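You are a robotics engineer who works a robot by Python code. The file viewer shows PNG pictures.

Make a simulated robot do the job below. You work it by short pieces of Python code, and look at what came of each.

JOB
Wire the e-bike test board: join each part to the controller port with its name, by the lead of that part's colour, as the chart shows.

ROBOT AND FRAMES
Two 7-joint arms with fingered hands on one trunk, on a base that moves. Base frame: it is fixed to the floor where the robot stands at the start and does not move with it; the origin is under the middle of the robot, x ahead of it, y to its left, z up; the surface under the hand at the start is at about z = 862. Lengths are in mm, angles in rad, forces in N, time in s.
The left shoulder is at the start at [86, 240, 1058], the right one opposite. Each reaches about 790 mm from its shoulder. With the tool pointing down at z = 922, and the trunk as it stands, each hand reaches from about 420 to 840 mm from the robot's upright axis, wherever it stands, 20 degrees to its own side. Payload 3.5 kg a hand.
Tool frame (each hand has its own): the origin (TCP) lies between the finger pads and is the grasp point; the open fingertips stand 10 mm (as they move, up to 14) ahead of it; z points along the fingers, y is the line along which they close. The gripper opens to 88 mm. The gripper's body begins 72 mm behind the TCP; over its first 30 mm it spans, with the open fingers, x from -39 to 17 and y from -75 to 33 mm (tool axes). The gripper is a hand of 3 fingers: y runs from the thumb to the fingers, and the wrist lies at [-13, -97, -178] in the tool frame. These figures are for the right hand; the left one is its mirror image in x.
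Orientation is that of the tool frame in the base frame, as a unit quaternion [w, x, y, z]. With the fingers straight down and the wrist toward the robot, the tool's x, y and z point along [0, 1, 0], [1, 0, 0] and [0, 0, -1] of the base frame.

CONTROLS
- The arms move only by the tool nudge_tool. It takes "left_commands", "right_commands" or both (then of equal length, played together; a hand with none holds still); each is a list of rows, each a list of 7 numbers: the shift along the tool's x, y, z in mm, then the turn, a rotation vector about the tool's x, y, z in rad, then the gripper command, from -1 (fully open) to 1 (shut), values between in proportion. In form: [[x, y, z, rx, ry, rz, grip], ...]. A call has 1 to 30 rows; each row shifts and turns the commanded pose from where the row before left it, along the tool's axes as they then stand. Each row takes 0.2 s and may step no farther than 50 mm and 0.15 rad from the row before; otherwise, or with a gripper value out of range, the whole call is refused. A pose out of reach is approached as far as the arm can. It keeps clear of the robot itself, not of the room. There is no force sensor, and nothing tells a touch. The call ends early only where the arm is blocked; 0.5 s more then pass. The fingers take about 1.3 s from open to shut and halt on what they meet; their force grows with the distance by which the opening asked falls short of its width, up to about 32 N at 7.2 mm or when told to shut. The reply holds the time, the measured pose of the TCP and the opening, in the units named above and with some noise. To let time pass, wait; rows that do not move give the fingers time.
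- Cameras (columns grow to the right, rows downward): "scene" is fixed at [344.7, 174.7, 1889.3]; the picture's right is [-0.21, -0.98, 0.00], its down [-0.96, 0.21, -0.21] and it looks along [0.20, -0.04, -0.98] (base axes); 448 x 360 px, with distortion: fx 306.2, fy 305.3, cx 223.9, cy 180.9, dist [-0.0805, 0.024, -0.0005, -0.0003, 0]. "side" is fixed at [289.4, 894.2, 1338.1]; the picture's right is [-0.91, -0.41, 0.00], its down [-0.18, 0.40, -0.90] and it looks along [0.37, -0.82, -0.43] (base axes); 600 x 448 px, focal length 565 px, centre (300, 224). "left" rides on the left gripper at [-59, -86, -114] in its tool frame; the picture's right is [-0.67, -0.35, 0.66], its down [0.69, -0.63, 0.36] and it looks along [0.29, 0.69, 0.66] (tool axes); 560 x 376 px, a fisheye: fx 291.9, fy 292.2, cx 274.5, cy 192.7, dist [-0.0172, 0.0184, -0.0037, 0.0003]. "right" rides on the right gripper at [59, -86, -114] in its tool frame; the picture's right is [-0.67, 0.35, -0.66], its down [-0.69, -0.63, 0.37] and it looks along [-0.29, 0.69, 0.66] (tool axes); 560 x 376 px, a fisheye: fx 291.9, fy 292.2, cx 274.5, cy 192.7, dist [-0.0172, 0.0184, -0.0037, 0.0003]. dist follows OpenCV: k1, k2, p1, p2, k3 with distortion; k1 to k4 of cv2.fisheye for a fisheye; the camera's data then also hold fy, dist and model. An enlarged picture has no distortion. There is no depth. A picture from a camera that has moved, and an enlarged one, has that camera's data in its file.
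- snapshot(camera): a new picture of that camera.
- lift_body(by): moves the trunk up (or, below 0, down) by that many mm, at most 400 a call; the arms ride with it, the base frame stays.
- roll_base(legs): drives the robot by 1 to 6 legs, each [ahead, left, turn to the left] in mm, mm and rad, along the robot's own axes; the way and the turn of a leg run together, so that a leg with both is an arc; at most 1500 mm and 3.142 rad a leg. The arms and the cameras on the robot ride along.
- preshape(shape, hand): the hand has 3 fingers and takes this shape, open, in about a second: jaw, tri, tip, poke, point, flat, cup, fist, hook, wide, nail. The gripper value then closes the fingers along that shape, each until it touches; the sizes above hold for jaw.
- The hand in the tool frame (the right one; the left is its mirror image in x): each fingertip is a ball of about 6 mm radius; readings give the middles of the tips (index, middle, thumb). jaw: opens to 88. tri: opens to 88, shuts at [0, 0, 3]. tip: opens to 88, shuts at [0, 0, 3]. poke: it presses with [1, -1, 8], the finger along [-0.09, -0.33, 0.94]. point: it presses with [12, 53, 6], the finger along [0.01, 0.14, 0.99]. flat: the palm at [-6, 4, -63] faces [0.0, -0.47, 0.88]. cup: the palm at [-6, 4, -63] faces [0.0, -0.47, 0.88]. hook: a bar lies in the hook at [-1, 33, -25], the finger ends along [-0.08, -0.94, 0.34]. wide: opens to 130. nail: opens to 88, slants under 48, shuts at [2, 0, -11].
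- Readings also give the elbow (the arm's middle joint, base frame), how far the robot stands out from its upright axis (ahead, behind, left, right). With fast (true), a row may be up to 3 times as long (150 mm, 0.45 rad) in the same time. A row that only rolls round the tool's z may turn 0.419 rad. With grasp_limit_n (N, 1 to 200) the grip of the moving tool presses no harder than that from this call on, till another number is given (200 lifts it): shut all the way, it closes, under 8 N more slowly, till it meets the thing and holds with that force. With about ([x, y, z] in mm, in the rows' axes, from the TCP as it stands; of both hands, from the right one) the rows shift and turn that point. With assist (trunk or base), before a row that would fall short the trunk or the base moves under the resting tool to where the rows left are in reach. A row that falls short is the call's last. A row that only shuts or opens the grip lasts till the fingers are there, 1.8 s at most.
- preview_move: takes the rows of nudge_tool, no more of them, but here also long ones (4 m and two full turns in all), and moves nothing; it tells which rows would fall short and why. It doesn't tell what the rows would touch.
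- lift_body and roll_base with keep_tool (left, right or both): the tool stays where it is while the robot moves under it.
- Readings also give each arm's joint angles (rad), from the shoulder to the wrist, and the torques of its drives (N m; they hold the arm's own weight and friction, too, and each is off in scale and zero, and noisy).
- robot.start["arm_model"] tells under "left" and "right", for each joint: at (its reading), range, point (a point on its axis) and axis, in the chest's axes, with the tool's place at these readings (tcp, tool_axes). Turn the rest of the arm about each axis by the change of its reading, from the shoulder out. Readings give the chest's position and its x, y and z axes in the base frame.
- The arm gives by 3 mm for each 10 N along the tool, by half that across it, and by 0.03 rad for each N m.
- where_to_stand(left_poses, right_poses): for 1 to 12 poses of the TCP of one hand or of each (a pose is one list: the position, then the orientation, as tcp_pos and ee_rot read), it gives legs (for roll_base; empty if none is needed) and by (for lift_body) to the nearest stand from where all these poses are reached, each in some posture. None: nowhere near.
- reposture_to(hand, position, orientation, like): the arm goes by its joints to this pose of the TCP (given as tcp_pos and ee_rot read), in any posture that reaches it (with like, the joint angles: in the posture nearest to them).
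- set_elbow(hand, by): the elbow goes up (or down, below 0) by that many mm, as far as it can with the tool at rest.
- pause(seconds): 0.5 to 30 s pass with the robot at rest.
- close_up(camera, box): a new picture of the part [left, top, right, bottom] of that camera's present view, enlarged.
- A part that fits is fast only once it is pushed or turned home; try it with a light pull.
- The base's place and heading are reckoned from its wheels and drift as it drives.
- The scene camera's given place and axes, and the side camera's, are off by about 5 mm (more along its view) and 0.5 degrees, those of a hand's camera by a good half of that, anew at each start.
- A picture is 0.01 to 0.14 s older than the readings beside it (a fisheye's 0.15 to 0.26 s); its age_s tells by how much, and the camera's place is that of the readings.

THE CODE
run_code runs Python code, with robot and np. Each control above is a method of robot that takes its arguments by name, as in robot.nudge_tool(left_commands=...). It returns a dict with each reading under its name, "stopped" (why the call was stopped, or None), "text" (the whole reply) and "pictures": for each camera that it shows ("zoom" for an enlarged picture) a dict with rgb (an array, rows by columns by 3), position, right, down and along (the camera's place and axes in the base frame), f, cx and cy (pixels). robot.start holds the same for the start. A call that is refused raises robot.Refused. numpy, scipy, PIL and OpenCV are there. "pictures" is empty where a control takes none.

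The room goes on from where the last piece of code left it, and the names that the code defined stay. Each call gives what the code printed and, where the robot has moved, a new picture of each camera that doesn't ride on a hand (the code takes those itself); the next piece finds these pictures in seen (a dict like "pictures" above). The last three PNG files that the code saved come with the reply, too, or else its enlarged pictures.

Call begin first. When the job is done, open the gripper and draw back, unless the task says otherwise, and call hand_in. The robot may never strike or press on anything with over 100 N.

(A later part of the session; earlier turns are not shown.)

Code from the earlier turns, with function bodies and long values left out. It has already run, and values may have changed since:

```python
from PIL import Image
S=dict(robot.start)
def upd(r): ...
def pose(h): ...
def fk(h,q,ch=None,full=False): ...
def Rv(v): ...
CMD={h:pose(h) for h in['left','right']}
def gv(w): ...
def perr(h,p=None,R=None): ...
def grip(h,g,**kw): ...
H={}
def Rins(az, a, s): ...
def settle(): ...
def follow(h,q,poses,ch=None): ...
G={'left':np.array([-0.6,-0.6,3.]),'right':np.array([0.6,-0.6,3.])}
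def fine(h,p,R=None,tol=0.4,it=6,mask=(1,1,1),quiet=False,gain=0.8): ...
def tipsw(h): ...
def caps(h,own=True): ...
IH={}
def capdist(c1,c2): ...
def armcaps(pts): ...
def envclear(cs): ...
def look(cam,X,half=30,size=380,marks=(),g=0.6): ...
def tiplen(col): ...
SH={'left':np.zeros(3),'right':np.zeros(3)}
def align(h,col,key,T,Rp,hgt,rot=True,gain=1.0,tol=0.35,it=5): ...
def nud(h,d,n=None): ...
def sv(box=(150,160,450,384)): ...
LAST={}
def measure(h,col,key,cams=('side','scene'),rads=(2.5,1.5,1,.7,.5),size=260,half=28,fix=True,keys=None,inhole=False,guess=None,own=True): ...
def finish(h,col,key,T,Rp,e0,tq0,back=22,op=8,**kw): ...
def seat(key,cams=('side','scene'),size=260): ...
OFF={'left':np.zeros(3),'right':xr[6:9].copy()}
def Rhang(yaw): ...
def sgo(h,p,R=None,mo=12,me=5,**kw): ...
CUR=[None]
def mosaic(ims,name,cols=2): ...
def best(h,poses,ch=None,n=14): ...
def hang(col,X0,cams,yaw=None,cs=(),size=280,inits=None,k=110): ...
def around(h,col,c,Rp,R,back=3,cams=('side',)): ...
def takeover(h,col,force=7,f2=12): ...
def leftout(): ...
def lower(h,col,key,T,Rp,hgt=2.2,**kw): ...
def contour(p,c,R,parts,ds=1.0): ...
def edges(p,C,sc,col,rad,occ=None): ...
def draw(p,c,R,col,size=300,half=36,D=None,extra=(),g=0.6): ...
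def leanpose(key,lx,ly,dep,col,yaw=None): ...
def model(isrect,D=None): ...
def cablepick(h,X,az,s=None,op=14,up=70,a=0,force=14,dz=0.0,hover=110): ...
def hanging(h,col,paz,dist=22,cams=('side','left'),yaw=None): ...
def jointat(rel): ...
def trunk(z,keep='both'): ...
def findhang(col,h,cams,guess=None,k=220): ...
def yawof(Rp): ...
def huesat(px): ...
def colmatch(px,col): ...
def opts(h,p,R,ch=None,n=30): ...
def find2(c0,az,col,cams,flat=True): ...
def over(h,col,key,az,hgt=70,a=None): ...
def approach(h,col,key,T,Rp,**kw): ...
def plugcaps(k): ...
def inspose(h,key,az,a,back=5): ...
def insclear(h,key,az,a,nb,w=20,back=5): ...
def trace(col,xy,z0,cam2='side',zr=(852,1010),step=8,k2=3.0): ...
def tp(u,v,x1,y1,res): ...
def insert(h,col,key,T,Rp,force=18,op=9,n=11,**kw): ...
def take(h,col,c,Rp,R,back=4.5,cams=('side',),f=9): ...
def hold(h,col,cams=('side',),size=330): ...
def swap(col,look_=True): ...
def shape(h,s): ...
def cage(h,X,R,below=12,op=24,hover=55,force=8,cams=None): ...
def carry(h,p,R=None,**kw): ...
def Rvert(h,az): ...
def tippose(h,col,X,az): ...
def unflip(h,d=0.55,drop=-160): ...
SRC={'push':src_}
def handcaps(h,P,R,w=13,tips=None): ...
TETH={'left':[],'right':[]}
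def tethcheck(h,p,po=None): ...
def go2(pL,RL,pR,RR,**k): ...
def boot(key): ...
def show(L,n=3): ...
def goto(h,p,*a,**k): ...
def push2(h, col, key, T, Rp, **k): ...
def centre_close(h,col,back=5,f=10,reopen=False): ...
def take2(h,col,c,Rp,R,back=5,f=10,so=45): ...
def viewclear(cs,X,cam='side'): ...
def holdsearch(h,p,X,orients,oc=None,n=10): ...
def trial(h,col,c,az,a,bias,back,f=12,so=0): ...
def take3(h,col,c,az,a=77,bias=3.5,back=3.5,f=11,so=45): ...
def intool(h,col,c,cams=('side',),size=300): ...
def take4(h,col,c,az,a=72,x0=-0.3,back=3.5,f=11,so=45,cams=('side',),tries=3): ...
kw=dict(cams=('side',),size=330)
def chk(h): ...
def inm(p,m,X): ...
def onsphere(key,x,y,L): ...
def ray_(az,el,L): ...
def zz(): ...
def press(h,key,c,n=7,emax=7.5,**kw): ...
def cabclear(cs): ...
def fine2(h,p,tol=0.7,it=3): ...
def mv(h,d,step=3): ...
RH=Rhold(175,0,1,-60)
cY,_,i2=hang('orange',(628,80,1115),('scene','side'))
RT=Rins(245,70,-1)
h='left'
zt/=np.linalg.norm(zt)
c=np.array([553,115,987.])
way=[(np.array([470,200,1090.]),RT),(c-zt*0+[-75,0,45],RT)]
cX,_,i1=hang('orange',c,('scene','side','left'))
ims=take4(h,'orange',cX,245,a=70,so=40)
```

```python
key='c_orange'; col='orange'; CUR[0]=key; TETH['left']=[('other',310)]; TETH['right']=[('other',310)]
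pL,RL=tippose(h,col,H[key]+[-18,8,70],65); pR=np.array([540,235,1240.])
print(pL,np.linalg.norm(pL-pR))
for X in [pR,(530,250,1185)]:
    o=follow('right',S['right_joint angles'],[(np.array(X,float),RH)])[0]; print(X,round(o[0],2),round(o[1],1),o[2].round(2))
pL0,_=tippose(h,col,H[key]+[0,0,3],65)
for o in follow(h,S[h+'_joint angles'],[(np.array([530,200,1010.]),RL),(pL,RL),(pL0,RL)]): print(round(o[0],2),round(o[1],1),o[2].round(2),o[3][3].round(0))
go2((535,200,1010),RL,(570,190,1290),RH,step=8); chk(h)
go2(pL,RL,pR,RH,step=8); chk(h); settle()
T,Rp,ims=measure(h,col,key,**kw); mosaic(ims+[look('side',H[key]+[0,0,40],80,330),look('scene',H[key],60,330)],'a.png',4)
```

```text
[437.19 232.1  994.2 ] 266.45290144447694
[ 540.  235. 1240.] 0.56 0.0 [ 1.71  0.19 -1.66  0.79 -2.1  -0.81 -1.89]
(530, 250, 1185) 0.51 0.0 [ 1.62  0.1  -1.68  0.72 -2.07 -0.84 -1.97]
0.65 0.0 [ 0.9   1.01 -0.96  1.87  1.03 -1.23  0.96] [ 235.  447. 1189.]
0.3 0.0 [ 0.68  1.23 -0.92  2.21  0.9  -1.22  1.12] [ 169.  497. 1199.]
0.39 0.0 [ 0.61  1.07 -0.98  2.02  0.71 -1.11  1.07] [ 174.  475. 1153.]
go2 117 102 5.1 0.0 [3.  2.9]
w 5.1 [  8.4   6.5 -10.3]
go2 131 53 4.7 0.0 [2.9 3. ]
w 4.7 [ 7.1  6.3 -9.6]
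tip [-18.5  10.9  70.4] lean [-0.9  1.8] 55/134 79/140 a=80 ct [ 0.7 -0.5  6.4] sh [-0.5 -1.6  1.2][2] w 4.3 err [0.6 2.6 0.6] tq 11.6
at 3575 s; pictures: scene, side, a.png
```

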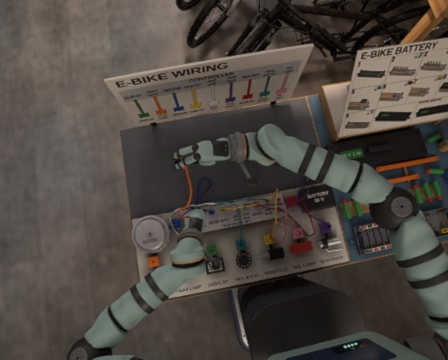

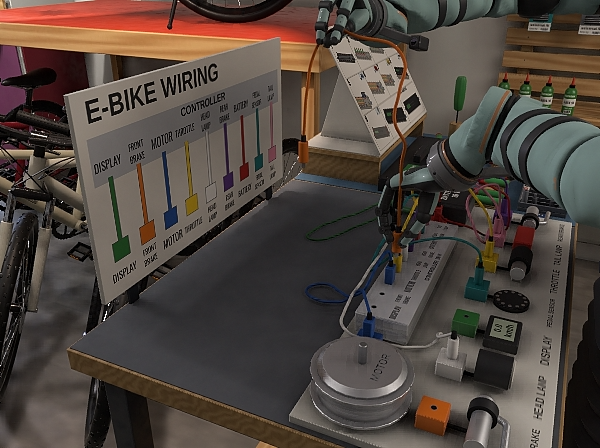

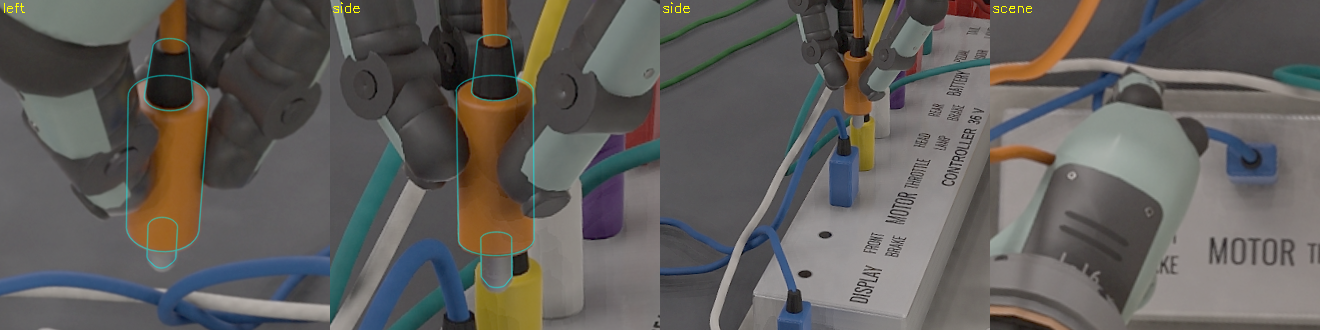

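```python
pL,RL=tippose(h,col,H[key]+[-20,5,12],65); go2(pL,RL,(530,245,1185),RH,step=6); chk(h)
pL,RL=tippose(h,col,H[key]+[-2,0,10],65); goto(h,pL,RL,step=4,quiet=True); settle(); chk(h)
T,Rp,ims=measure(h,col,key,**kw); mosaic(ims+[look('side',H[key]+[0,0,40],80,330),look('right',H[key],60,330)],'a.png',4)
```

```text
go2 139 26 2.9 0.0 [1.7 2.6]
w 2.9 [  7.8   6.1 -10.2]
w 2.2 [ 6.6  6.1 -9.7]
tip [-0.3  5.   9.9] lean [3.7 3.8] 52/130 80/140 a=84 ct [0.6 1.6 5.5] sh [-1.2 -0.2  0.5][2] w 2.2 err [-0.8  3.1 -0.6] tq 11.7
at 3579 s; pictures: scene, side, a.png
```

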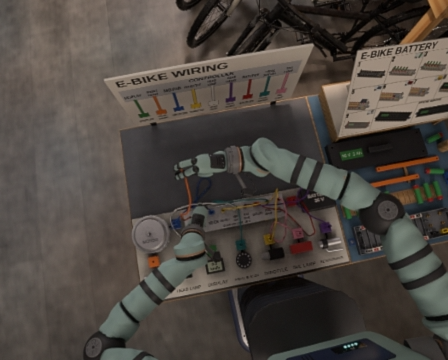

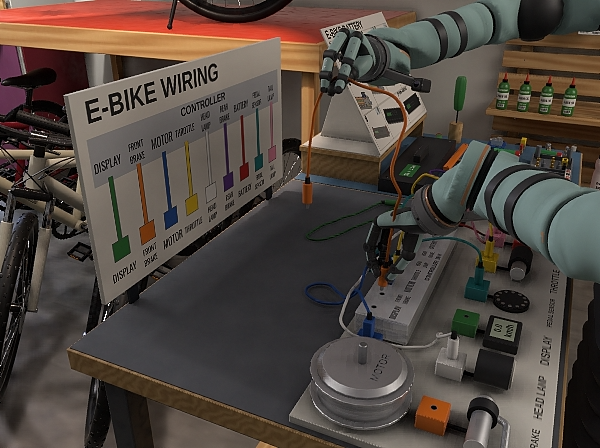

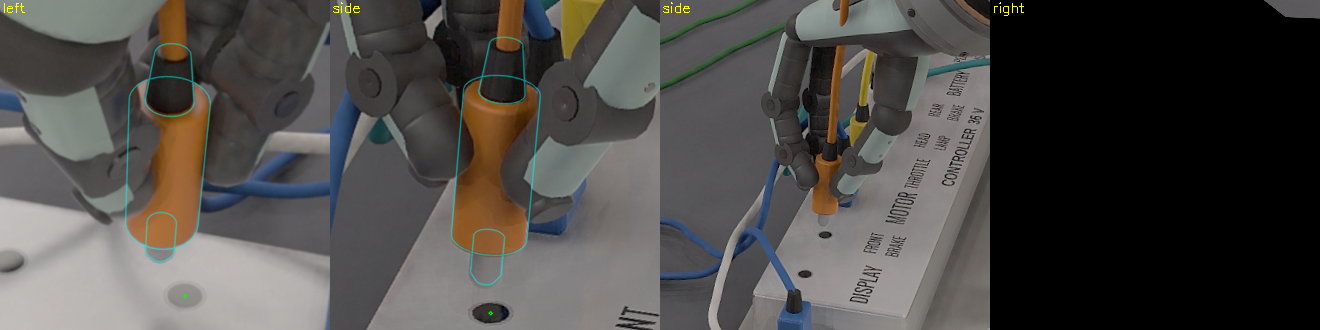

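```python
align(h,col,key,T,Rp,5,it=3); chk(h); T,Rp,ims=measure(h,col,key,**kw)
T,Rp=lower(h,col,key,T,Rp,**kw); chk(h)
T,Rp,ims=measure(h,col,key,**kw); mosaic(ims,'a.png',2)
```

```text
w 2.2 [ 6.6  6.1 -9.7]
tip [-1.4  1.4  3.9] lean [-0.1  0.3] 55/130 77/138 a=85 ct [ 1.2 -0.1  7.3] sh [-0.5 -0.2  1.2][0] w 2.2 err [-0.9  1.9  1.2] tq 12.2
tip [0.3 1.  2.1] lean [0.1 0.6] 49/130 75/138 a=85 ct [ 0.3 -2.1  6.1] sh [-0.6 -0.2  1.1][0] w 2.2 err [2.  2.5 0.2] tq 11.9
w 2.2 [ 6.6  6.1 -9.7]
tip [0.2 1.2 2.2] lean [0.  0.6] 50/130 73/138 a=85 ct [ 0.2 -2.2  6.1] sh [-0.6 -0.   1.2][0] w 2.2 err [2.  2.5 0.2] tq 11.9
at 3583 s; pictures: scene, side, a.png
```

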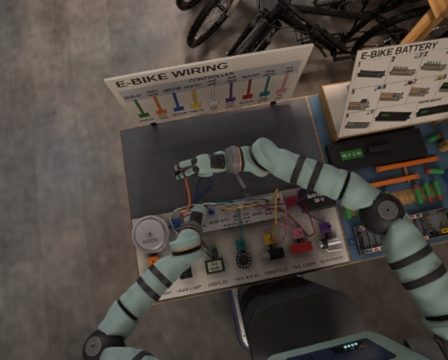

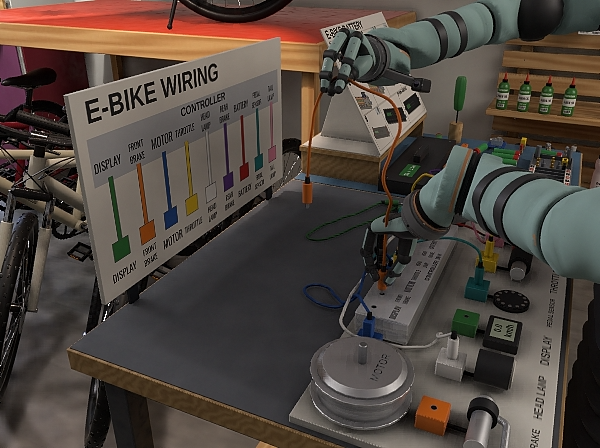

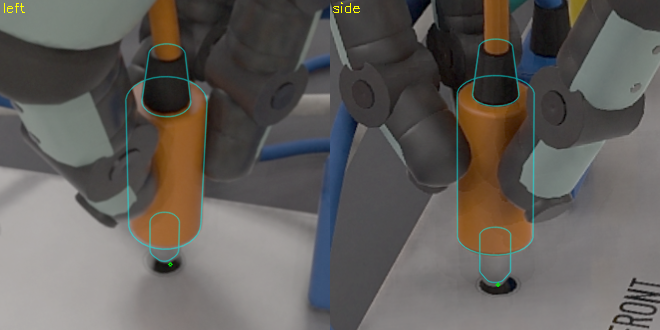

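```python
nud(h,[0,-0.5,0]); T,Rp,ims=measure(h,col,key,**kw)
ok,T,Rp,ims=insert(h,col,key,T,Rp,force=12,**kw); mosaic(ims,'a.png',4)
```

```text
tip [-0.1  0.9  2.4] lean [0.  0.7] 48/130 76/138 a=85 ct [ 0.3 -2.1  6.2] sh [-0.6  0.1  1.2][0] w 2.2 err [1.6 2.5 0.5] tq 11.7
tip [-0.7  1.6  0.5] lean [-2.5  3.5] 53/131 76/140 a=87 ct [0.2 1.3 5.6] sh [-0.1  0.7  1.9][0] w 1.9 err [-1.6  3.8  0.5] tq 11.5
tip [-0.4  1.1 -0.6] lean [-4.1  6.2] 73/134 89/143 a=88 ct [0.2 2.3 4.3] sh [-1.4  1.2  0.5][0] w 1.5 err [-0.6  3.5  1.6] tq 10.4
tip [-0.7  1.8 -0.5] lean [-5.1  7.7] 62/135 75/143 a=89 ct [2.9 1.8 4.3] sh [-0.9  0.7  0.9][] w 1.5 err [-2.   2.4  2.2] tq 9.9
tip [-0.8  1.8 -0.6] lean [-6.  10.1] 69/136 81/144 a=89 ct [0.8 0.7 5.6] sh [-0.3  0.6  1.6][] w 1.5 err [-1.2  4.4  4.1] tq 9.1
not entering
depth 0.6 of 8.5
ok False ['c_white', 'c_blue', 'p_blue', 'p_white', 'c_red', 'p_red', 'c_teal', 'p_teal', 'c_purple', 'p_purple', 'c_pink', 'p_pink', 'c_yellow', 'p_yellow']
at 3589 s; pictures: scene, side, a.png
```

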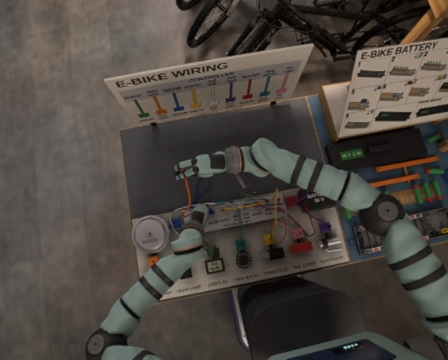

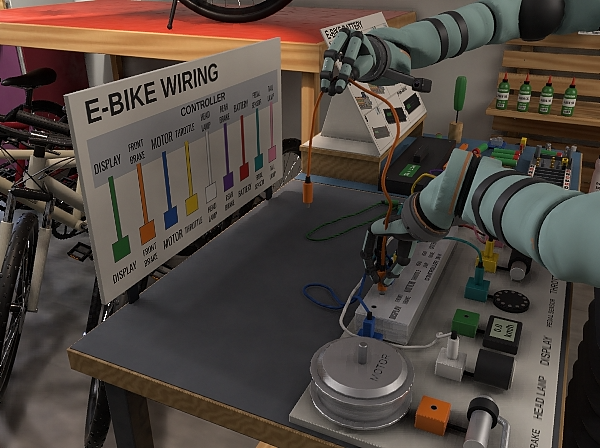

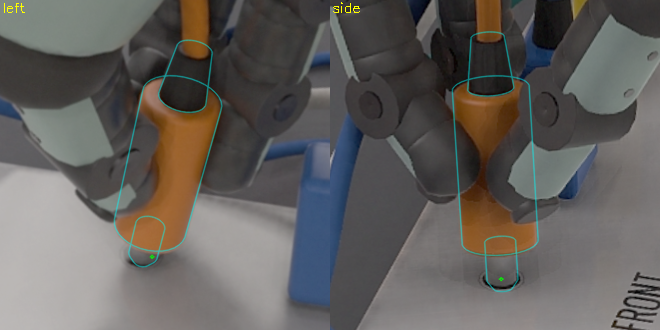

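```python
nud(h,[0,0,6.5]); chk(h); T,Rp,ims=measure(h,col,key,**kw); mosaic(ims,'a.png',2); print(SRC['push'] if isinstance(SRC,dict) else SRC)
```

```text
w 1.5 [ 6.6  4.  -8.5]
tip [-1.3  4.3  1.4] lean [-7.3 14.6] 14/137 82/145 a=85 ct [2.3 0.3 3.8] sh [-0.4 -0.8 -0.7][1] w 1.5 err [-1.2  5.1 -0.5] tq 13.7
    full=tiplen(col)-13.85; zt=pose(h)[1][:,2].copy(); zt[2]=0; zt/=max(np.linalg.norm(zt),0.55); e0=perr(h)[0][2]; allims=[]; dep=H[key][2]-T[2]
    for i in range(n):
        if dep<1.0: d=np.r_[-(T-H[key])[:2]*0.8,-min(3.5,1.8-dep)]
        else:
            lat=np.clip(Rp[:2,0]*15*0.9,-1.5,1.5); big=np.degrees(np.linalg.norm(Rp[:2,0]))>3.5; s=0.7 if big else step
            d=np.r_[lat+zt[:2]*ff*s*(dep<4),-s]
        c=LAST['c']; z0=pose(h)[0]; nud(h,d); mv=pose(h)[0]-z0
        g=c+(mv if dep<0 else [0,0,0.5*mv[2]])
        T,Rp,ims=measure(h,col,key,inhole=dep>1.0,guess=(g,Rp),fix=dep<0,**kw); allims.append(ims); dep=H[key][2]-T[2]
        tp_=np.array(S[h+'_fingertips'])
        if SHAPE[h]=='tri' and (tp_[:2,1].min()<0.5 or min(int(i.split('/')[0]) for i in LAST['info'])<12): print('grip or fit doubtful',tp_.tolist()); break
        if dep>full-0.45 or perr(h)[0][2]-e0>emax: break
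        if dep<1.0 and i>=3: print('not entering'); break
    print('depth %.1f of %.1f'%(dep,full)); return T,Rp,allims
at 3590 s; pictures: scene, side, a.png
```

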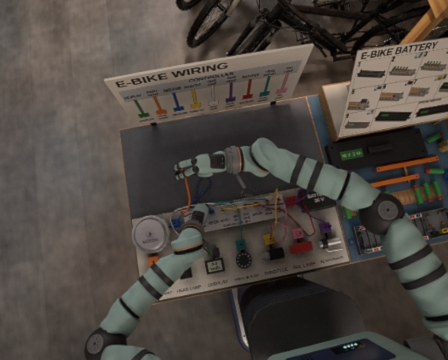

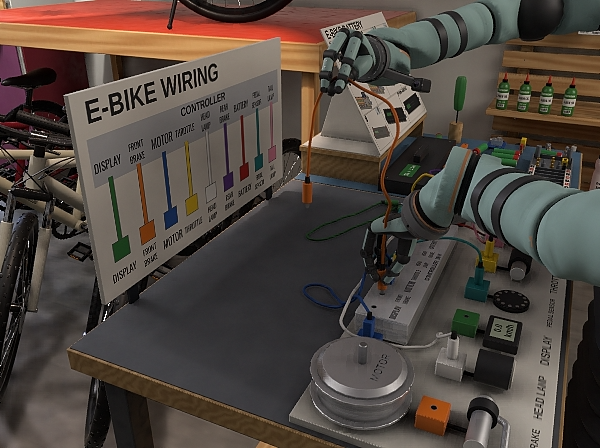

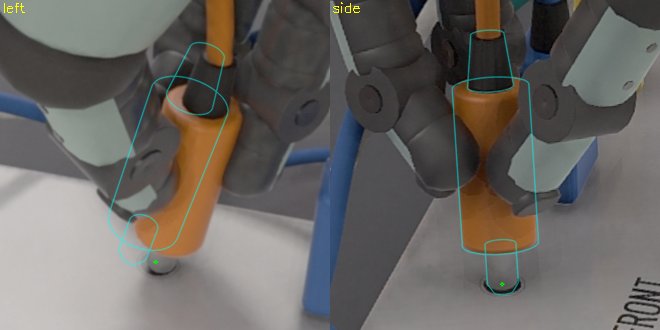

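```python
d=np.array([-.08,.14,-1]); d/=np.linalg.norm(d); Rg=Rv(np.cross([0,0,-1.],d))@Rhang(0)
T,Rp,ims=measure(h,col,key,guess=(H[key]+[0,0,0]-d*22.3,Rg),fix=False,**kw); mosaic(ims+[look('left',H[key]+[0,0,4],14,330),look('side',H[key]+[0,0,4],14,330)],'a.png',4); print(S[h+'_fingertips'])
```

```text
tip [-0.4  0.5 -0. ] lean [-6.4 10.7] 73/134 82/145 a=88 ct [-0.6  2.3  4.8] sh [-0.5  0.3 -0.6][] w 1.5 err [-1.2  5.1 -0.5] tq 13.7
[[-9.5, 6.6, 4.1], [8.3, 4.0, 2.5], [1.6, -8.5, 1.7]]
at 3590 s; pictures: a.png
```

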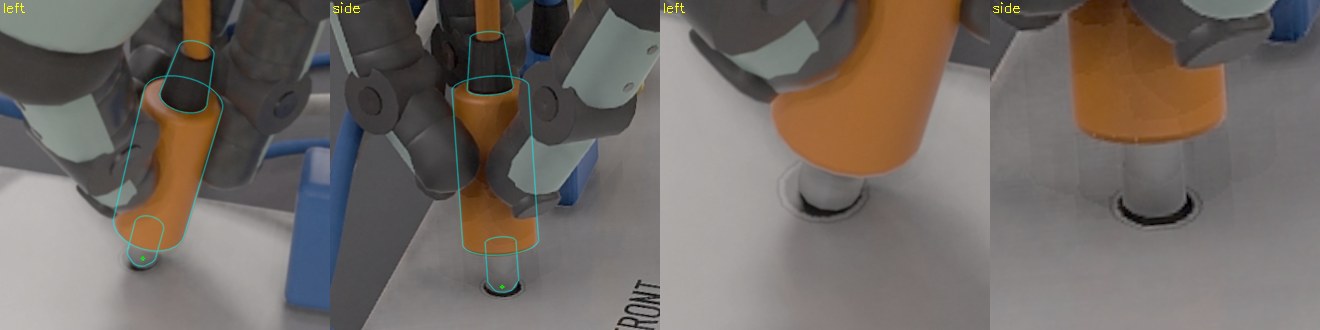

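```python
def upright(h,key,T,Rp,gain=0.6,dz=-0.5):
    P,RR=pose(h); d=Rp[:,0]; w=np.cross(d,[0,0,-1.]); w=w/np.linalg.norm(w)*np.arccos(-d[2])*gain; dR=Rv(w)
    Pn=T+[0,0,dz]+dR@(P-T); goto(h,CMD[h][0]+Pn-P,dR@CMD[h][1],step=2,astep=0.04,quiet=True,contact=True); settle()
    return (T+[0,0,dz]-22.3*(dR@d),dR@Rp)
g=upright(h,key,T,Rp,0.6,-1.0); chk(h)
T,Rp,ims=measure(h,col,key,guess=g,fix=False,**kw); mosaic(ims+[look('left',H[key]+[0,0,4],14,330),look('side',H[key]+[0,0,4],14,330)],'a.png',4); print(S[h+'_fingertips'])
```

```text
w 1.5 [ 7.6  4.  -8.5]
tip [-0.6  1.2  0.5] lean [-1.7  6. ] 79/134 82/140 a=87 ct [0.6 0.7 4.7] sh [-0.1 -0.  -0.1][] w 1.5 err [-1.1  3.6  0.7] tq 11.1
[[-9.4, 7.6, 3.7], [8.3, 4.0, 2.5], [1.6, -8.5, 1.7]]
at 3592 s; pictures: scene, side, a.png
```

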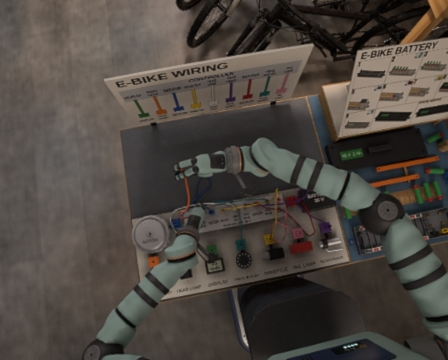

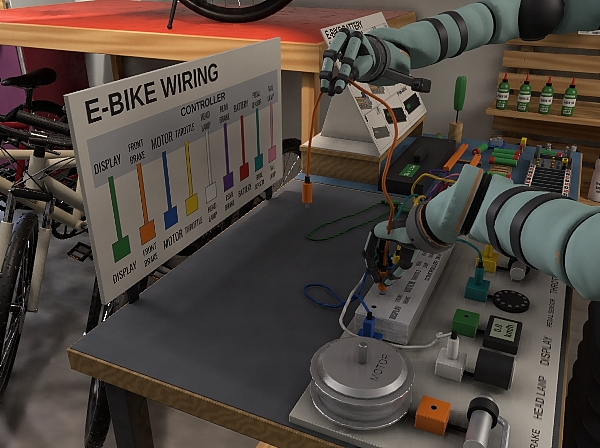

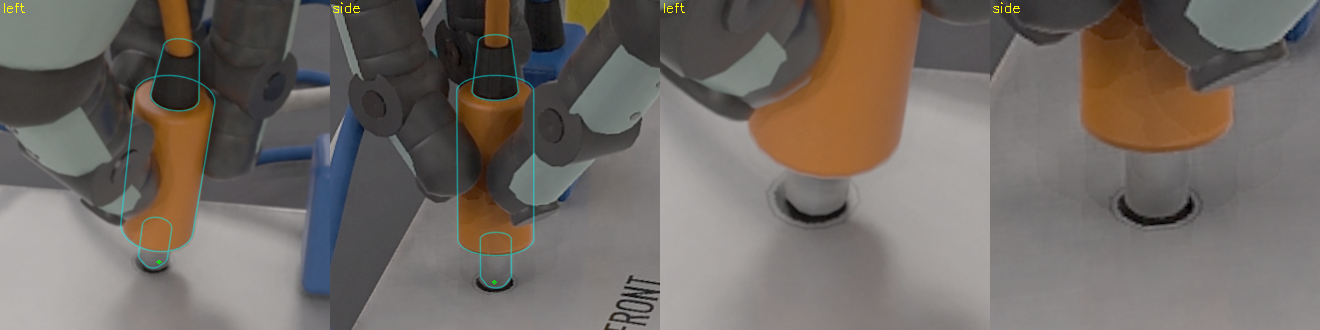

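```python
g=upright(h,key,T,Rp,0.8,-2.0); chk(h)
T,Rp,ims=measure(h,col,key,guess=g,fix=False,**kw); mosaic(ims+[look('left',H[key]+[0,0,4],14,330),look('side',H[key]+[0,0,4],14,330)],'a.png',4); print(S[h+'_fingertips'])
```

```text
w 1.5 [ 7.6  4.  -6.7]
tip [-0.4  0.6 -0.7] lean [-1.5  1.6] 80/136 84/139 a=86 ct [-1.2  1.6  6.7] sh [0.2 0.7 0.3][] w 1.5 err [-1.3  4.3  2.7] tq 9.7
[[-9.4, 7.6, 3.7], [8.3, 4.0, 2.5], [1.9, -6.7, 1.8]]
at 3593 s; pictures: scene, side, a.png
```

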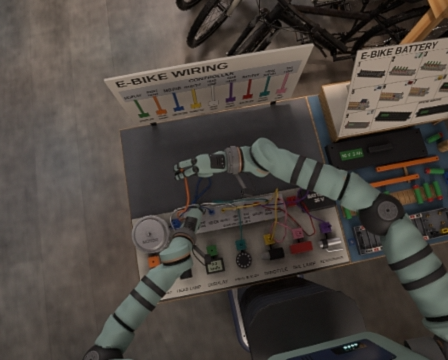

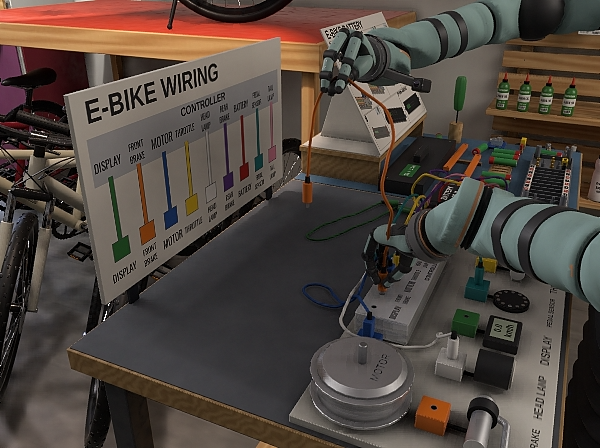

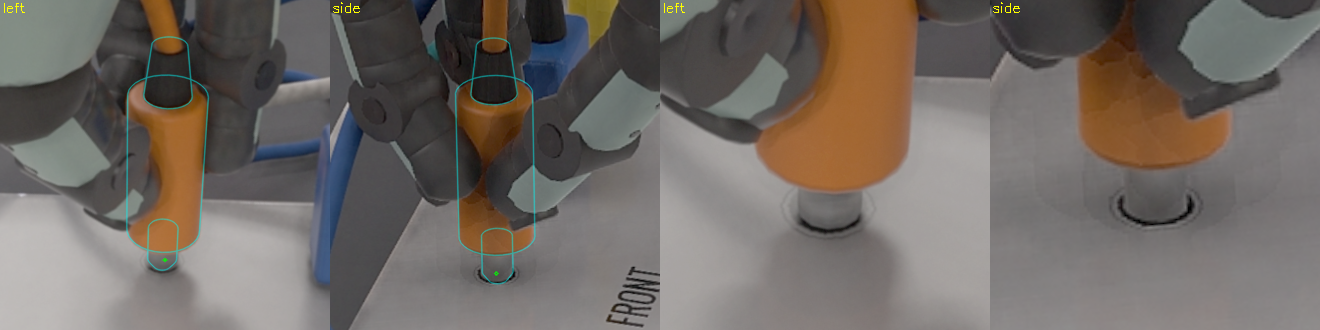

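```python
def pushmore(h,col,key,T,Rp,n=5,e0=0,emax=7.5,step=1.8,**kw):
    full=tiplen(col)-13.85
    for i in range(n):
        lat_=np.clip(Rp[:2,0]*15,-1.2,1.2); s=0.7 if np.degrees(np.linalg.norm(Rp[:2,0]))>3.5 else step
        c=LAST['c']; z0=pose(h)[0]; nud(h,np.r_[lat_,-s]); mv_=pose(h)[0]-z0
        T,Rp,ims=measure(h,col,key,inhole=True,guess=(c+[0,0,0.5*mv_[2]],Rp),fix=False,**kw); y=np.array(S[h+'_fingertips'])[:,1]; print('   ',y)
        if H[key][2]-T[2]>full-0.4 or perr(h)[0][2]-e0>emax or y[:2].mean()-y[2]<11 or min(int(i.split('/')[0]) for i in LAST['info'])<15: break
    return T,Rp,ims
T,Rp,ims=pushmore(h,col,key,T,Rp,n=5,e0=0.3,**kw); mosaic(ims+[look('left',H[key]+[0,0,4],14,330),look('side',H[key]+[0,0,4],14,330)],'a.png',4)
```

```text
tip [-0.1  0.  -1.6] lean [-2.   1.8] 70/136 73/139 a=86 ct [0.8 1.2 5.1] sh [-0.3 -0.8 -0.4][] w 1.5 err [-0.   2.6  2.8] tq 9.4
    [ 7.6  4.  -6.7]
tip [-0.1 -0.  -2.7] lean [-0.1  0.9] 64/134 65/138 a=87 ct [1.3 1.8 3.5] sh [-0.2 -1.2 -0.3][] w 1.5 err [-0.7  2.4  1.8] tq 7.6
    [ 7.6  4.  -6.7]
tip [-0.1  0.  -3.5] lean [-0.5  1.2] 65/134 66/137 a=86 ct [1.1 1.6 5.3] sh [ 0.2 -2.2  0.3][] w 1.5 err [-1.2  3.5  4. ] tq 7.4
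    [ 7.6  4.  -6.7]
tip [-0.1 -0.  -3.8] lean [-0.2  0.3] 58/134 66/137 a=87 ct [0.7 0.4 5.3] sh [ 0.2 -1.   0.4][] w 1.2 err [0.1 2.1 5.7] tq 6.0
    [ 7.6  4.  -6.7]
tip [-0.2  0.1 -4.3] lean [-1.2  1.4] 71/136 63/138 a=86 ct [0.1 2.8 4.5] sh [-0.1 -1.5 -0.1][] w 1.5 err [-0.9  3.6  6.1] tq 6.5
    [ 8.7  2.8 -6.2]
at 3598 s; pictures: scene, side, a.png
```

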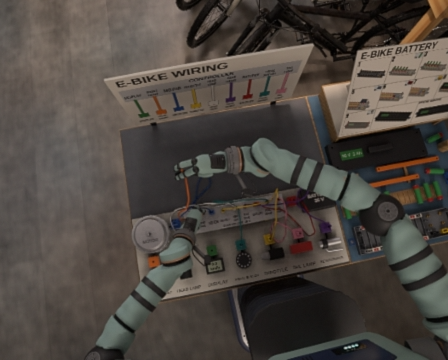

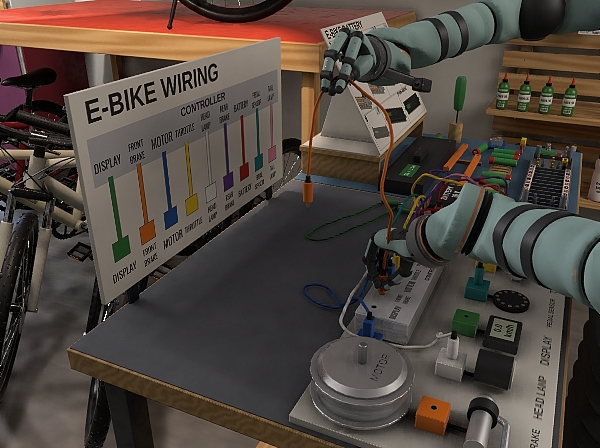

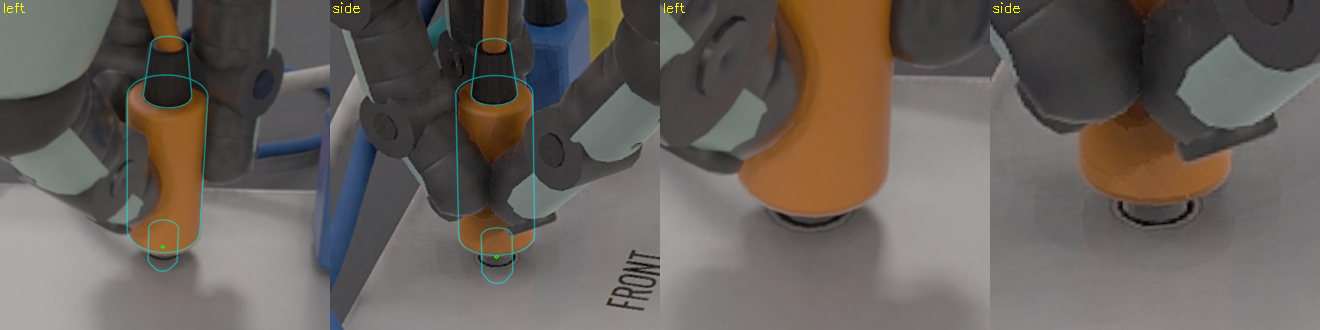

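```python
mosaic([look('left',H[key]+[0,-15,30],60,450),look('side',H[key]+[0,-15,40],70,450)],'a.png',2)
print(pose(h)[1].round(2),tipsw(h)-H[key],capdist(caps(h),[(H['c_blue'],H['c_blue']+[0,0,28],8),(H['c_blue'],H['c_blue']+[0,0,55],2.5)]))
```

```text
[[ 0.41  0.89  0.21]
 [ 0.91 -0.39 -0.14]
 [-0.05  0.25 -0.97]] [[  1.41 -10.55  20.31]
 [  3.22   8.74  20.29]
 [ -7.34   7.09  19.21]] 10.626018512378703
at 3598 s; pictures: a.png
```

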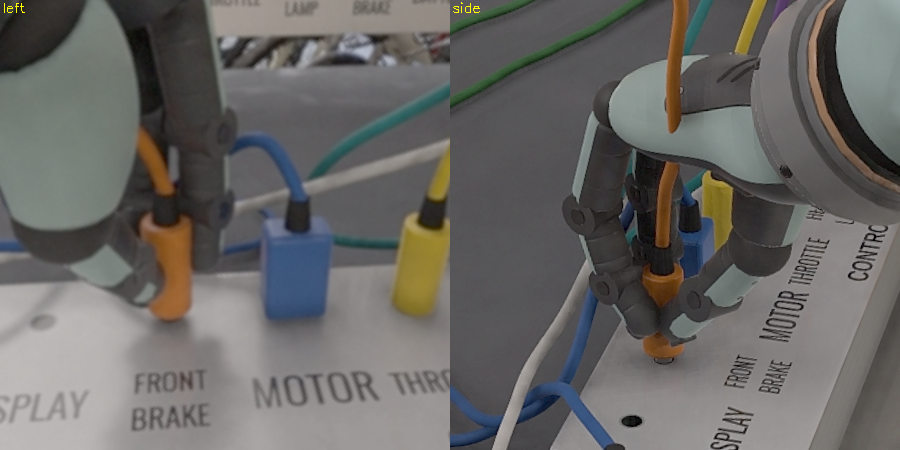

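```python
nud(h,[0,0,5.0]); grip(h,gv(14)); grip(h,gv(24)); settle()
c=H[key]+[0,0,18.0]; c,Rp,ct,q,ims=intool(h,col,c); mosaic(ims,'a.png',2); print(c-H[key],perr(h)[0])
```

```text
hang [456.1 225.2 915.5] lean [ 0.  -0.8] yaw 0.0 ['113/137', '80/134'] [array([-0.1, -0.6, -0.3])]
 in tool [-0.5  1.8  3.1] at tips [-0.5  1.8  3. ]
[-0.25  0.58 18.42] [-0.07  3.08  0.2 ]
at 3602 s; pictures: scene, side, a.png
```

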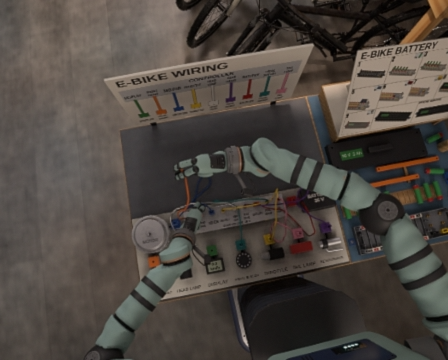

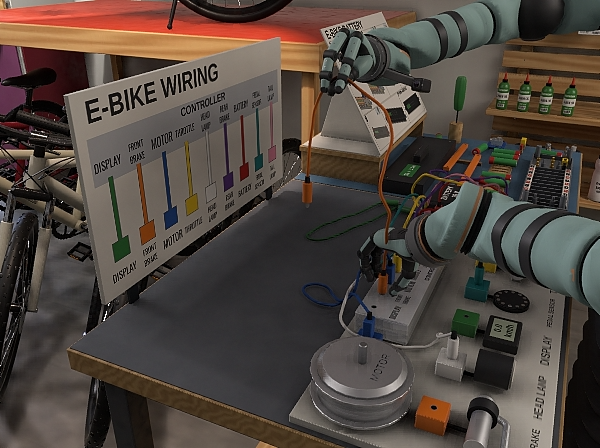

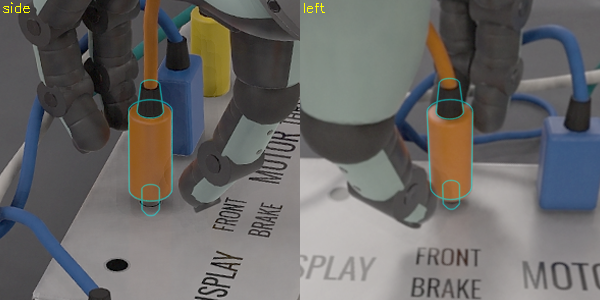

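```python
Rn=Rins(245,78,-1); goto(h,CMD[h][0]+(c+[0,0,3.5]-Rn@G[h]-pose(h)[0]),Rn,step=2,astep=0.05,quiet=True,contact=True); settle()
ims=take4(h,col,c,245,a=78,so=0,f=12,x0=-0.8); mosaic(ims,'a.png',4); chk(h); print(perr(h)[0])
```

```text
hang [456.3 224.8 915.3] lean [ 0.2 -1.6] yaw 0.0 ['113/137', '74/130'] [array([-0.7, -1.1, -1.1])]
 in tool [-0.5  0.6  6.6] at tips [0.3 0.6 3. ]
x0 -0.8 y [  9.8   4.6 -10.3] w 0.1
hang [455.5 224.3 915.3] lean [ 2.  -0.1] yaw 180.0 ['116/136', '93/130'] [array([-0.7, -1.1, -0.9])]
 in tool [-2.   0.3  6.2] at tips [-1.4  0.2  3. ]
hang [456.  222.4 914.1] lean [ 2.1 -0.3] yaw 0.0 ['113/136', '85/131'] [array([-0.6, -1.3, -0.9])]
 in tool [-0.2  3.8  7.8] at tips [0.8 3.7 3. ]
hang [455.4 224.8 915.6] lean [ 2.  -0.1] yaw 0.0 ['112/136', '43/132'] [array([-0.1, -0.8, -0.3])]
 in tool [ 4.1 -3.   7.2] at tips [ 4.9 -3.1  3. ]
Traceback (most recent call last):
  File "code449", line 2, in <module>
    ims=take4(h,col,c,245,a=78,so=0,f=12,x0=-0.8); mosaic(ims,'a.png',4); chk(h); print(perr(h)[0])
  File "code275", line 16, in take4
    else: raise Bad('cannot centre')
          ^^^^^^^^^^^^^^^^^^^^^^^^^^
Bad: cannot centre
at 3623 s; pictures: scene, side, a.png
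```

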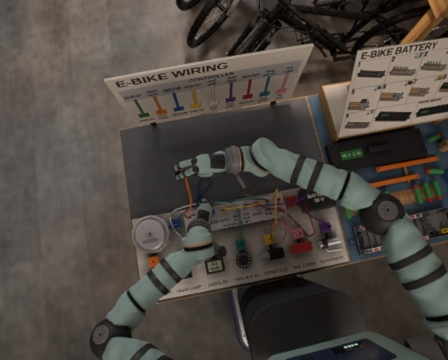

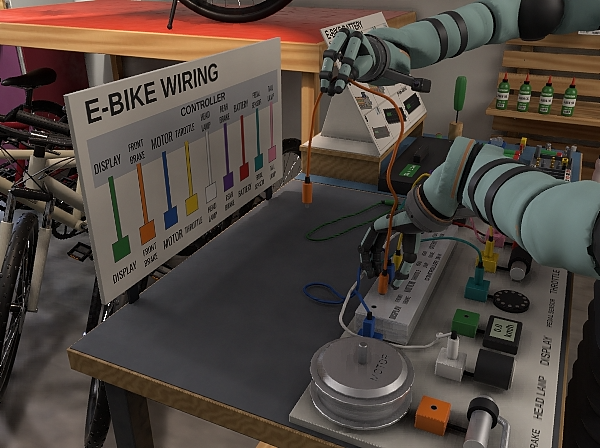

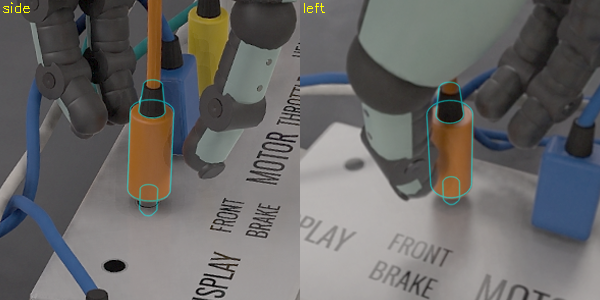

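```python
c=H[key]+[-0.3,0,18.3]; Rn=Rins(245,78,-1)
tg=c-Rn@np.array([2.0,0.8,3.0])+[0,0,3.0]; print(pose(h)[0],tg,CMD[h][0])
goto(h,CMD[h][0]+(tg-pose(h)[0])*0.8,Rn,step=2,quiet=True); settle(); fine(h,tg,tol=0.8,it=4,gain=0.5); upd(robot.pause(seconds=1.0))
c2,Rp,ct,q,ims=intool(h,col,c); print(pose(h)[0]-tg)
if abs(q[0]-2)<1.8 and abs(q[1]-0.8)<3:
    grip(h,1,grasp_limit_n=5); upd(robot.pause(seconds=1)); grip(h,1,grasp_limit_n=11); settle(); print(S[h+'_fingertips'],S[h+'_grip_width'])
mosaic(ims+[look('left',c,25,300),look('side',c,25,300)],'a.png',4)
```

```text
[455.8 218.6 921.8] [454.22 222.66 920.89] [455.79 216.12 921.99]
fine [1.1, 1.1, 0.7] [ 0.48 -0.46  0.21] cmd off [-0.22 -2.53  0.07]
hang [455.2 225.6 916.1] lean [ 1.9 -0.2] yaw 0.0 ['115/136', '57/130'] [array([-0.4, -0.9, -0.7])]
 in tool [ 2.2 -0.8  5.6] at tips [ 2.7 -0.9  3. ]
[ 0.28 -0.46  0.21]
[[-8.3, 7.5, 2.9], [8.7, 7.9, 4.3], [0.6, -9.7, 2.6]] 3.7
at 3630 s; pictures: scene, side, a.png
```

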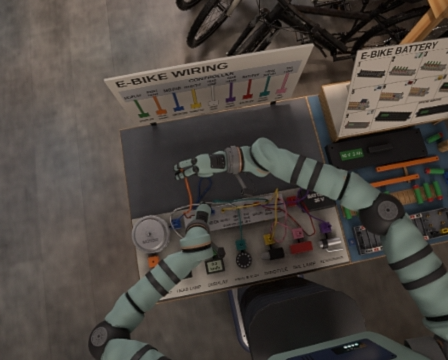

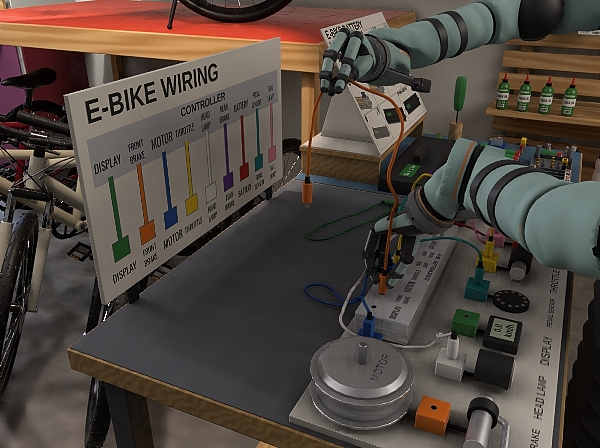

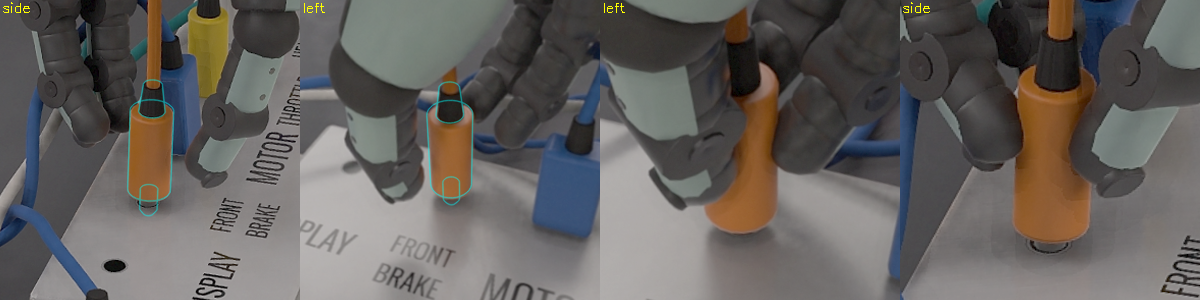

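```python
P,RR=pose(h); SH[h]=OFF[h].copy(); IH[h]=(RR.T@(c-P-SH[h]),RR.T@Rhang(0)); e0=perr(h)[0][2]
T,Rp,i1=measure(h,col,key,inhole=True,guess=(c,Rhang(0)),fix=False,**kw)
T,Rp,ims=pushmore(h,col,key,T,Rp,n=7,e0=e0,emax=8,**kw); mosaic(ims+[look('left',H[key]+[0,0,4],14,330),look('side',H[key]+[0,0,4],14,330)],'a.png',4); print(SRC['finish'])
```

```text
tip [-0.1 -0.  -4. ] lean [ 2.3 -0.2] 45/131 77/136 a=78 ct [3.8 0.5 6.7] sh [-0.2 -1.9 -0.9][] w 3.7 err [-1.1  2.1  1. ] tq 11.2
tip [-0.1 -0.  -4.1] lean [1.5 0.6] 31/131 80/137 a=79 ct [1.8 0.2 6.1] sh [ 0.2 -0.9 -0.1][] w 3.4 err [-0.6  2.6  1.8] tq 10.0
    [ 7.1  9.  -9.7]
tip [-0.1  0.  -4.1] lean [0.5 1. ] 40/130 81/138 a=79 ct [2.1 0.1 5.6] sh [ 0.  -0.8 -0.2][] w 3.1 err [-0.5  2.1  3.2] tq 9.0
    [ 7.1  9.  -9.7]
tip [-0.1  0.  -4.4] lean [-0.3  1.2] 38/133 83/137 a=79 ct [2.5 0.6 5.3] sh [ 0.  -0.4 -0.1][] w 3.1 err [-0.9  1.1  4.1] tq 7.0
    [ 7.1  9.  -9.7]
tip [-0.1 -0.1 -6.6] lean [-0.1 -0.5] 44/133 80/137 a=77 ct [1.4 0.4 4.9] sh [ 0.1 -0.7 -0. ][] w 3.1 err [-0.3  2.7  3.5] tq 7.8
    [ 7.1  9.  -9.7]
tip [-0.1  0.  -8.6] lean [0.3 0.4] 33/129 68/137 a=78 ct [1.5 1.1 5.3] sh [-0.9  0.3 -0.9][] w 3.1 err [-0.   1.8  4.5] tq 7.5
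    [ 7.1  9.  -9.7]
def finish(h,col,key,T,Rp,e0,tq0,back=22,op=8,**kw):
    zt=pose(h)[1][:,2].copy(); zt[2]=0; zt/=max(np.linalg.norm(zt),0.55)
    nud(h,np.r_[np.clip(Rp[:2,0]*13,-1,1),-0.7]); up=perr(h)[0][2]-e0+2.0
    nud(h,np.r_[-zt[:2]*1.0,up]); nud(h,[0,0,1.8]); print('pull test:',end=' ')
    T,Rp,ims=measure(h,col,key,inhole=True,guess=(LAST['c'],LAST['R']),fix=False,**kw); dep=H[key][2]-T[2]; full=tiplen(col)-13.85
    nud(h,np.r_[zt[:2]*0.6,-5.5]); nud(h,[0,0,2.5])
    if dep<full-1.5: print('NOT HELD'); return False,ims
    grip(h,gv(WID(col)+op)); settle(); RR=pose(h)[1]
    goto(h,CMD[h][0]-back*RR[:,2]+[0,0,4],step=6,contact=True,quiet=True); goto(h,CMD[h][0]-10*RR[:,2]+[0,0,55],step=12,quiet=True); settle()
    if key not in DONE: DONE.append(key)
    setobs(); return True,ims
at 3636 s; pictures: scene, side, a.png
```

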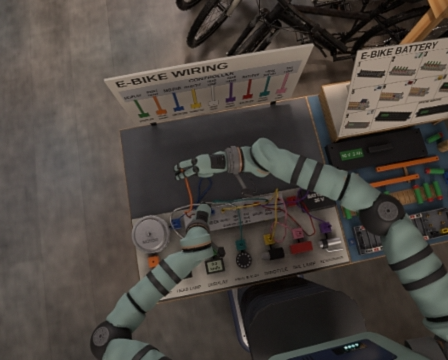

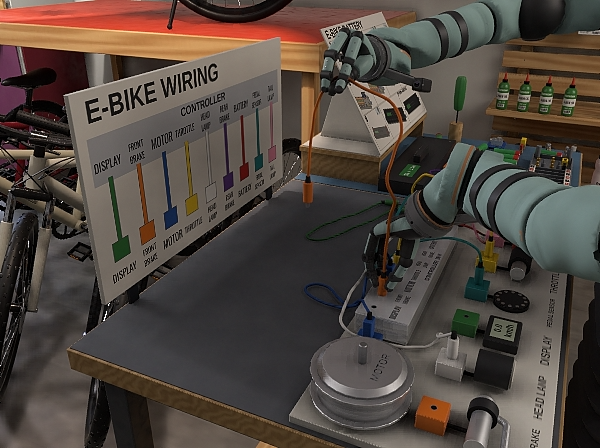

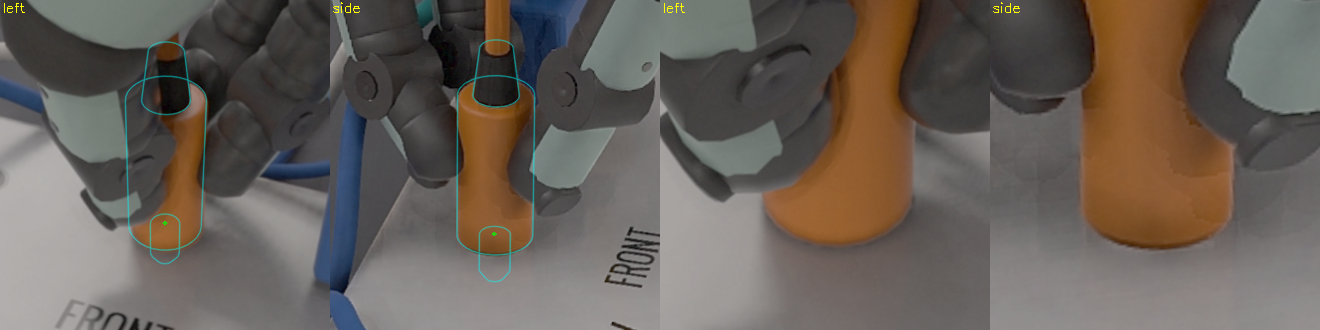

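```python
TETH['left']=[]; TETH['right']=[(boot(key),300)]
ok,i2=finish(h,col,key,T,Rp,e0,0,op=9,**kw); CUR[0]=None; print(ok,pose(h)[0])
mosaic(seat(key)+seat('c_blue',('side','left'))+[look('side',H[key]+[0,0,90],130,260)],'a.png',5)
```

```text
pull test: tip [-0.2 -0.  -8.5] lean [-0.8 -0.3] 36/132 62/136 a=77 ct [3.3 0.6 5.4] sh [-0.3 -2.  -1. ][] w 2.8 err [-0.5  2.7 -2.7] tq 14.3
True [ 452.   215.6 1006. ]
c_orange shoulder-hole [-0.08  0.01 -1.16] lean [-1.3  3.3] ['98/138', '0/91']
c_blue shoulder-hole [ 0.3  -0.05  1.13] lean [-5.5  2. ] ['76/149', '75/154']
at 3647 s; pictures: scene, side, a.png
```

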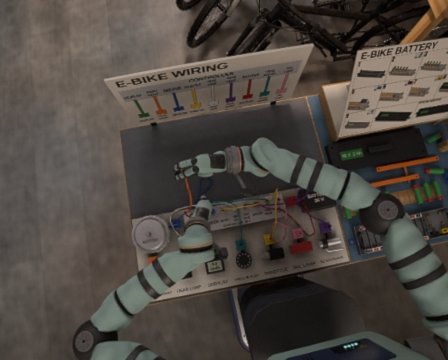

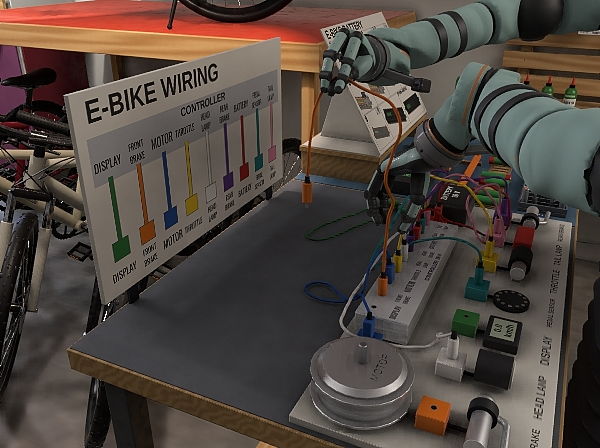

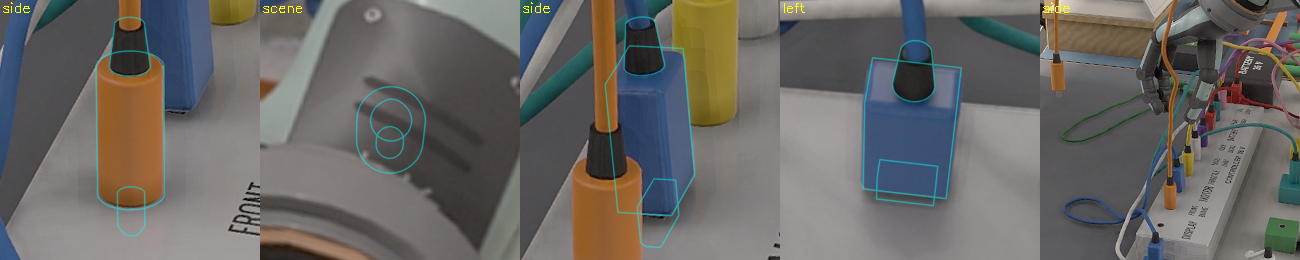

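```python
print(sgo(h,(440,185,1040),step=8)); print(sgo(h,(375,200,1075),step=10)); settle()
i1=sv((250,0,560,340))
for pR in [(545,225,1165),(565,225,1155),(570,200,1160)]:
    pR=np.array(pR,float); o=follow('right',S['right_joint angles'],[(pR,RH)])[0]; cr=handcaps('right',pR,RH,3)+armcaps(o[3]); Y=pR+[37,-5,-142]
    for az in (160,180,200):
        R_=Rins(az,70,-1); m,Q=best('left',[(Y+[0,0,3],R_)]); cl=handcaps('left',Y+[0,0,3],R_,26)+armcaps(fk('left',Q[0],None,True)[2])
        print(pR,round(o[0],2),az,m.round(2),Q.round(2),round(capdist(cl,cr),1))
for az in (-20,0,20,35,50):
    R_=Rins(az+180,78,-1); m,Q=best('left',[(H['p_orange']+[0,0,20],R_)]); pts=fk('left',Q[0],None,True)[2]; print(az,m.round(2),Q.round(2),pts[3].round(0),round(envclear((handcaps('left',H['p_orange']+[0,0,20],R_,26)+armcaps(pts))[6:]),1))
Image.fromarray(i1).save('a.png')
```

```text
(43.3, 54.0)
(44.5, 85.5)
[ 545.  225. 1165.] 0.52 160 [0.86] [[ 0.95  0.54 -0.2   0.96  2.   -2.   -1.13]] 13.5
[ 545.  225. 1165.] 0.52 180 [1.02] [[ 0.83  0.62 -0.28  1.24  1.81 -1.68 -0.86]] 2.6
[ 545.  225. 1165.] 0.52 200 [1.07] [[ 0.76  0.68 -0.37  1.44  1.55 -1.45 -0.48]] -11.9
[ 565.  225. 1155.] 0.09 160 [0.72] [[ 1.07  0.59 -0.48  0.75  2.13 -1.81 -1.33]] 13.5
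[ 565.  225. 1155.] 0.09 180 [1.01] [[ 0.9   0.63 -0.39  1.09  1.85 -1.57 -0.97]] 2.6
[ 565.  225. 1155.] 0.09 200 [1.19] [[ 0.91  0.81 -0.68  1.32  1.67 -1.17 -0.57]] -11.9
[ 570.  200. 1160.] 0.36 160 [0.71] [[ 1.1   0.55 -0.48  0.75  2.1  -1.79 -1.3 ]] 13.5
[ 570.  200. 1160.] 0.36 180 [1.02] [[ 0.94  0.61 -0.45  1.09  1.84 -1.53 -0.94]] 2.6
[ 570.  200. 1160.] 0.36 200 [1.19] [[ 0.98  0.8  -0.79  1.31  1.67 -1.11 -0.53]] -11.9
-20 [0.6] [[ 0.1   0.87  0.05  1.53  2.26 -2.09 -1.24]] [  68.  472. 1081.] 11.7
0 [0.81] [[ 0.    0.71  0.26  1.65  2.05 -2.03 -1.01]] [  40.  442. 1046.] 12.1
20 [0.72] [[-0.17  1.04  0.01  1.79  1.92 -1.26 -0.97]] [   2.  501. 1117.] 6.4
35 [0.62] [[-0.24  0.96  0.08  1.89  1.67 -1.18 -0.68]] [ -18.  488. 1101.] -0.0
50 [0.53] [[-0.28  0.88  0.11  1.98  1.39 -1.14 -0.35]] [ -33.  474. 1085.] -4.6
at 3651 s; pictures: scene, side, a.png
```

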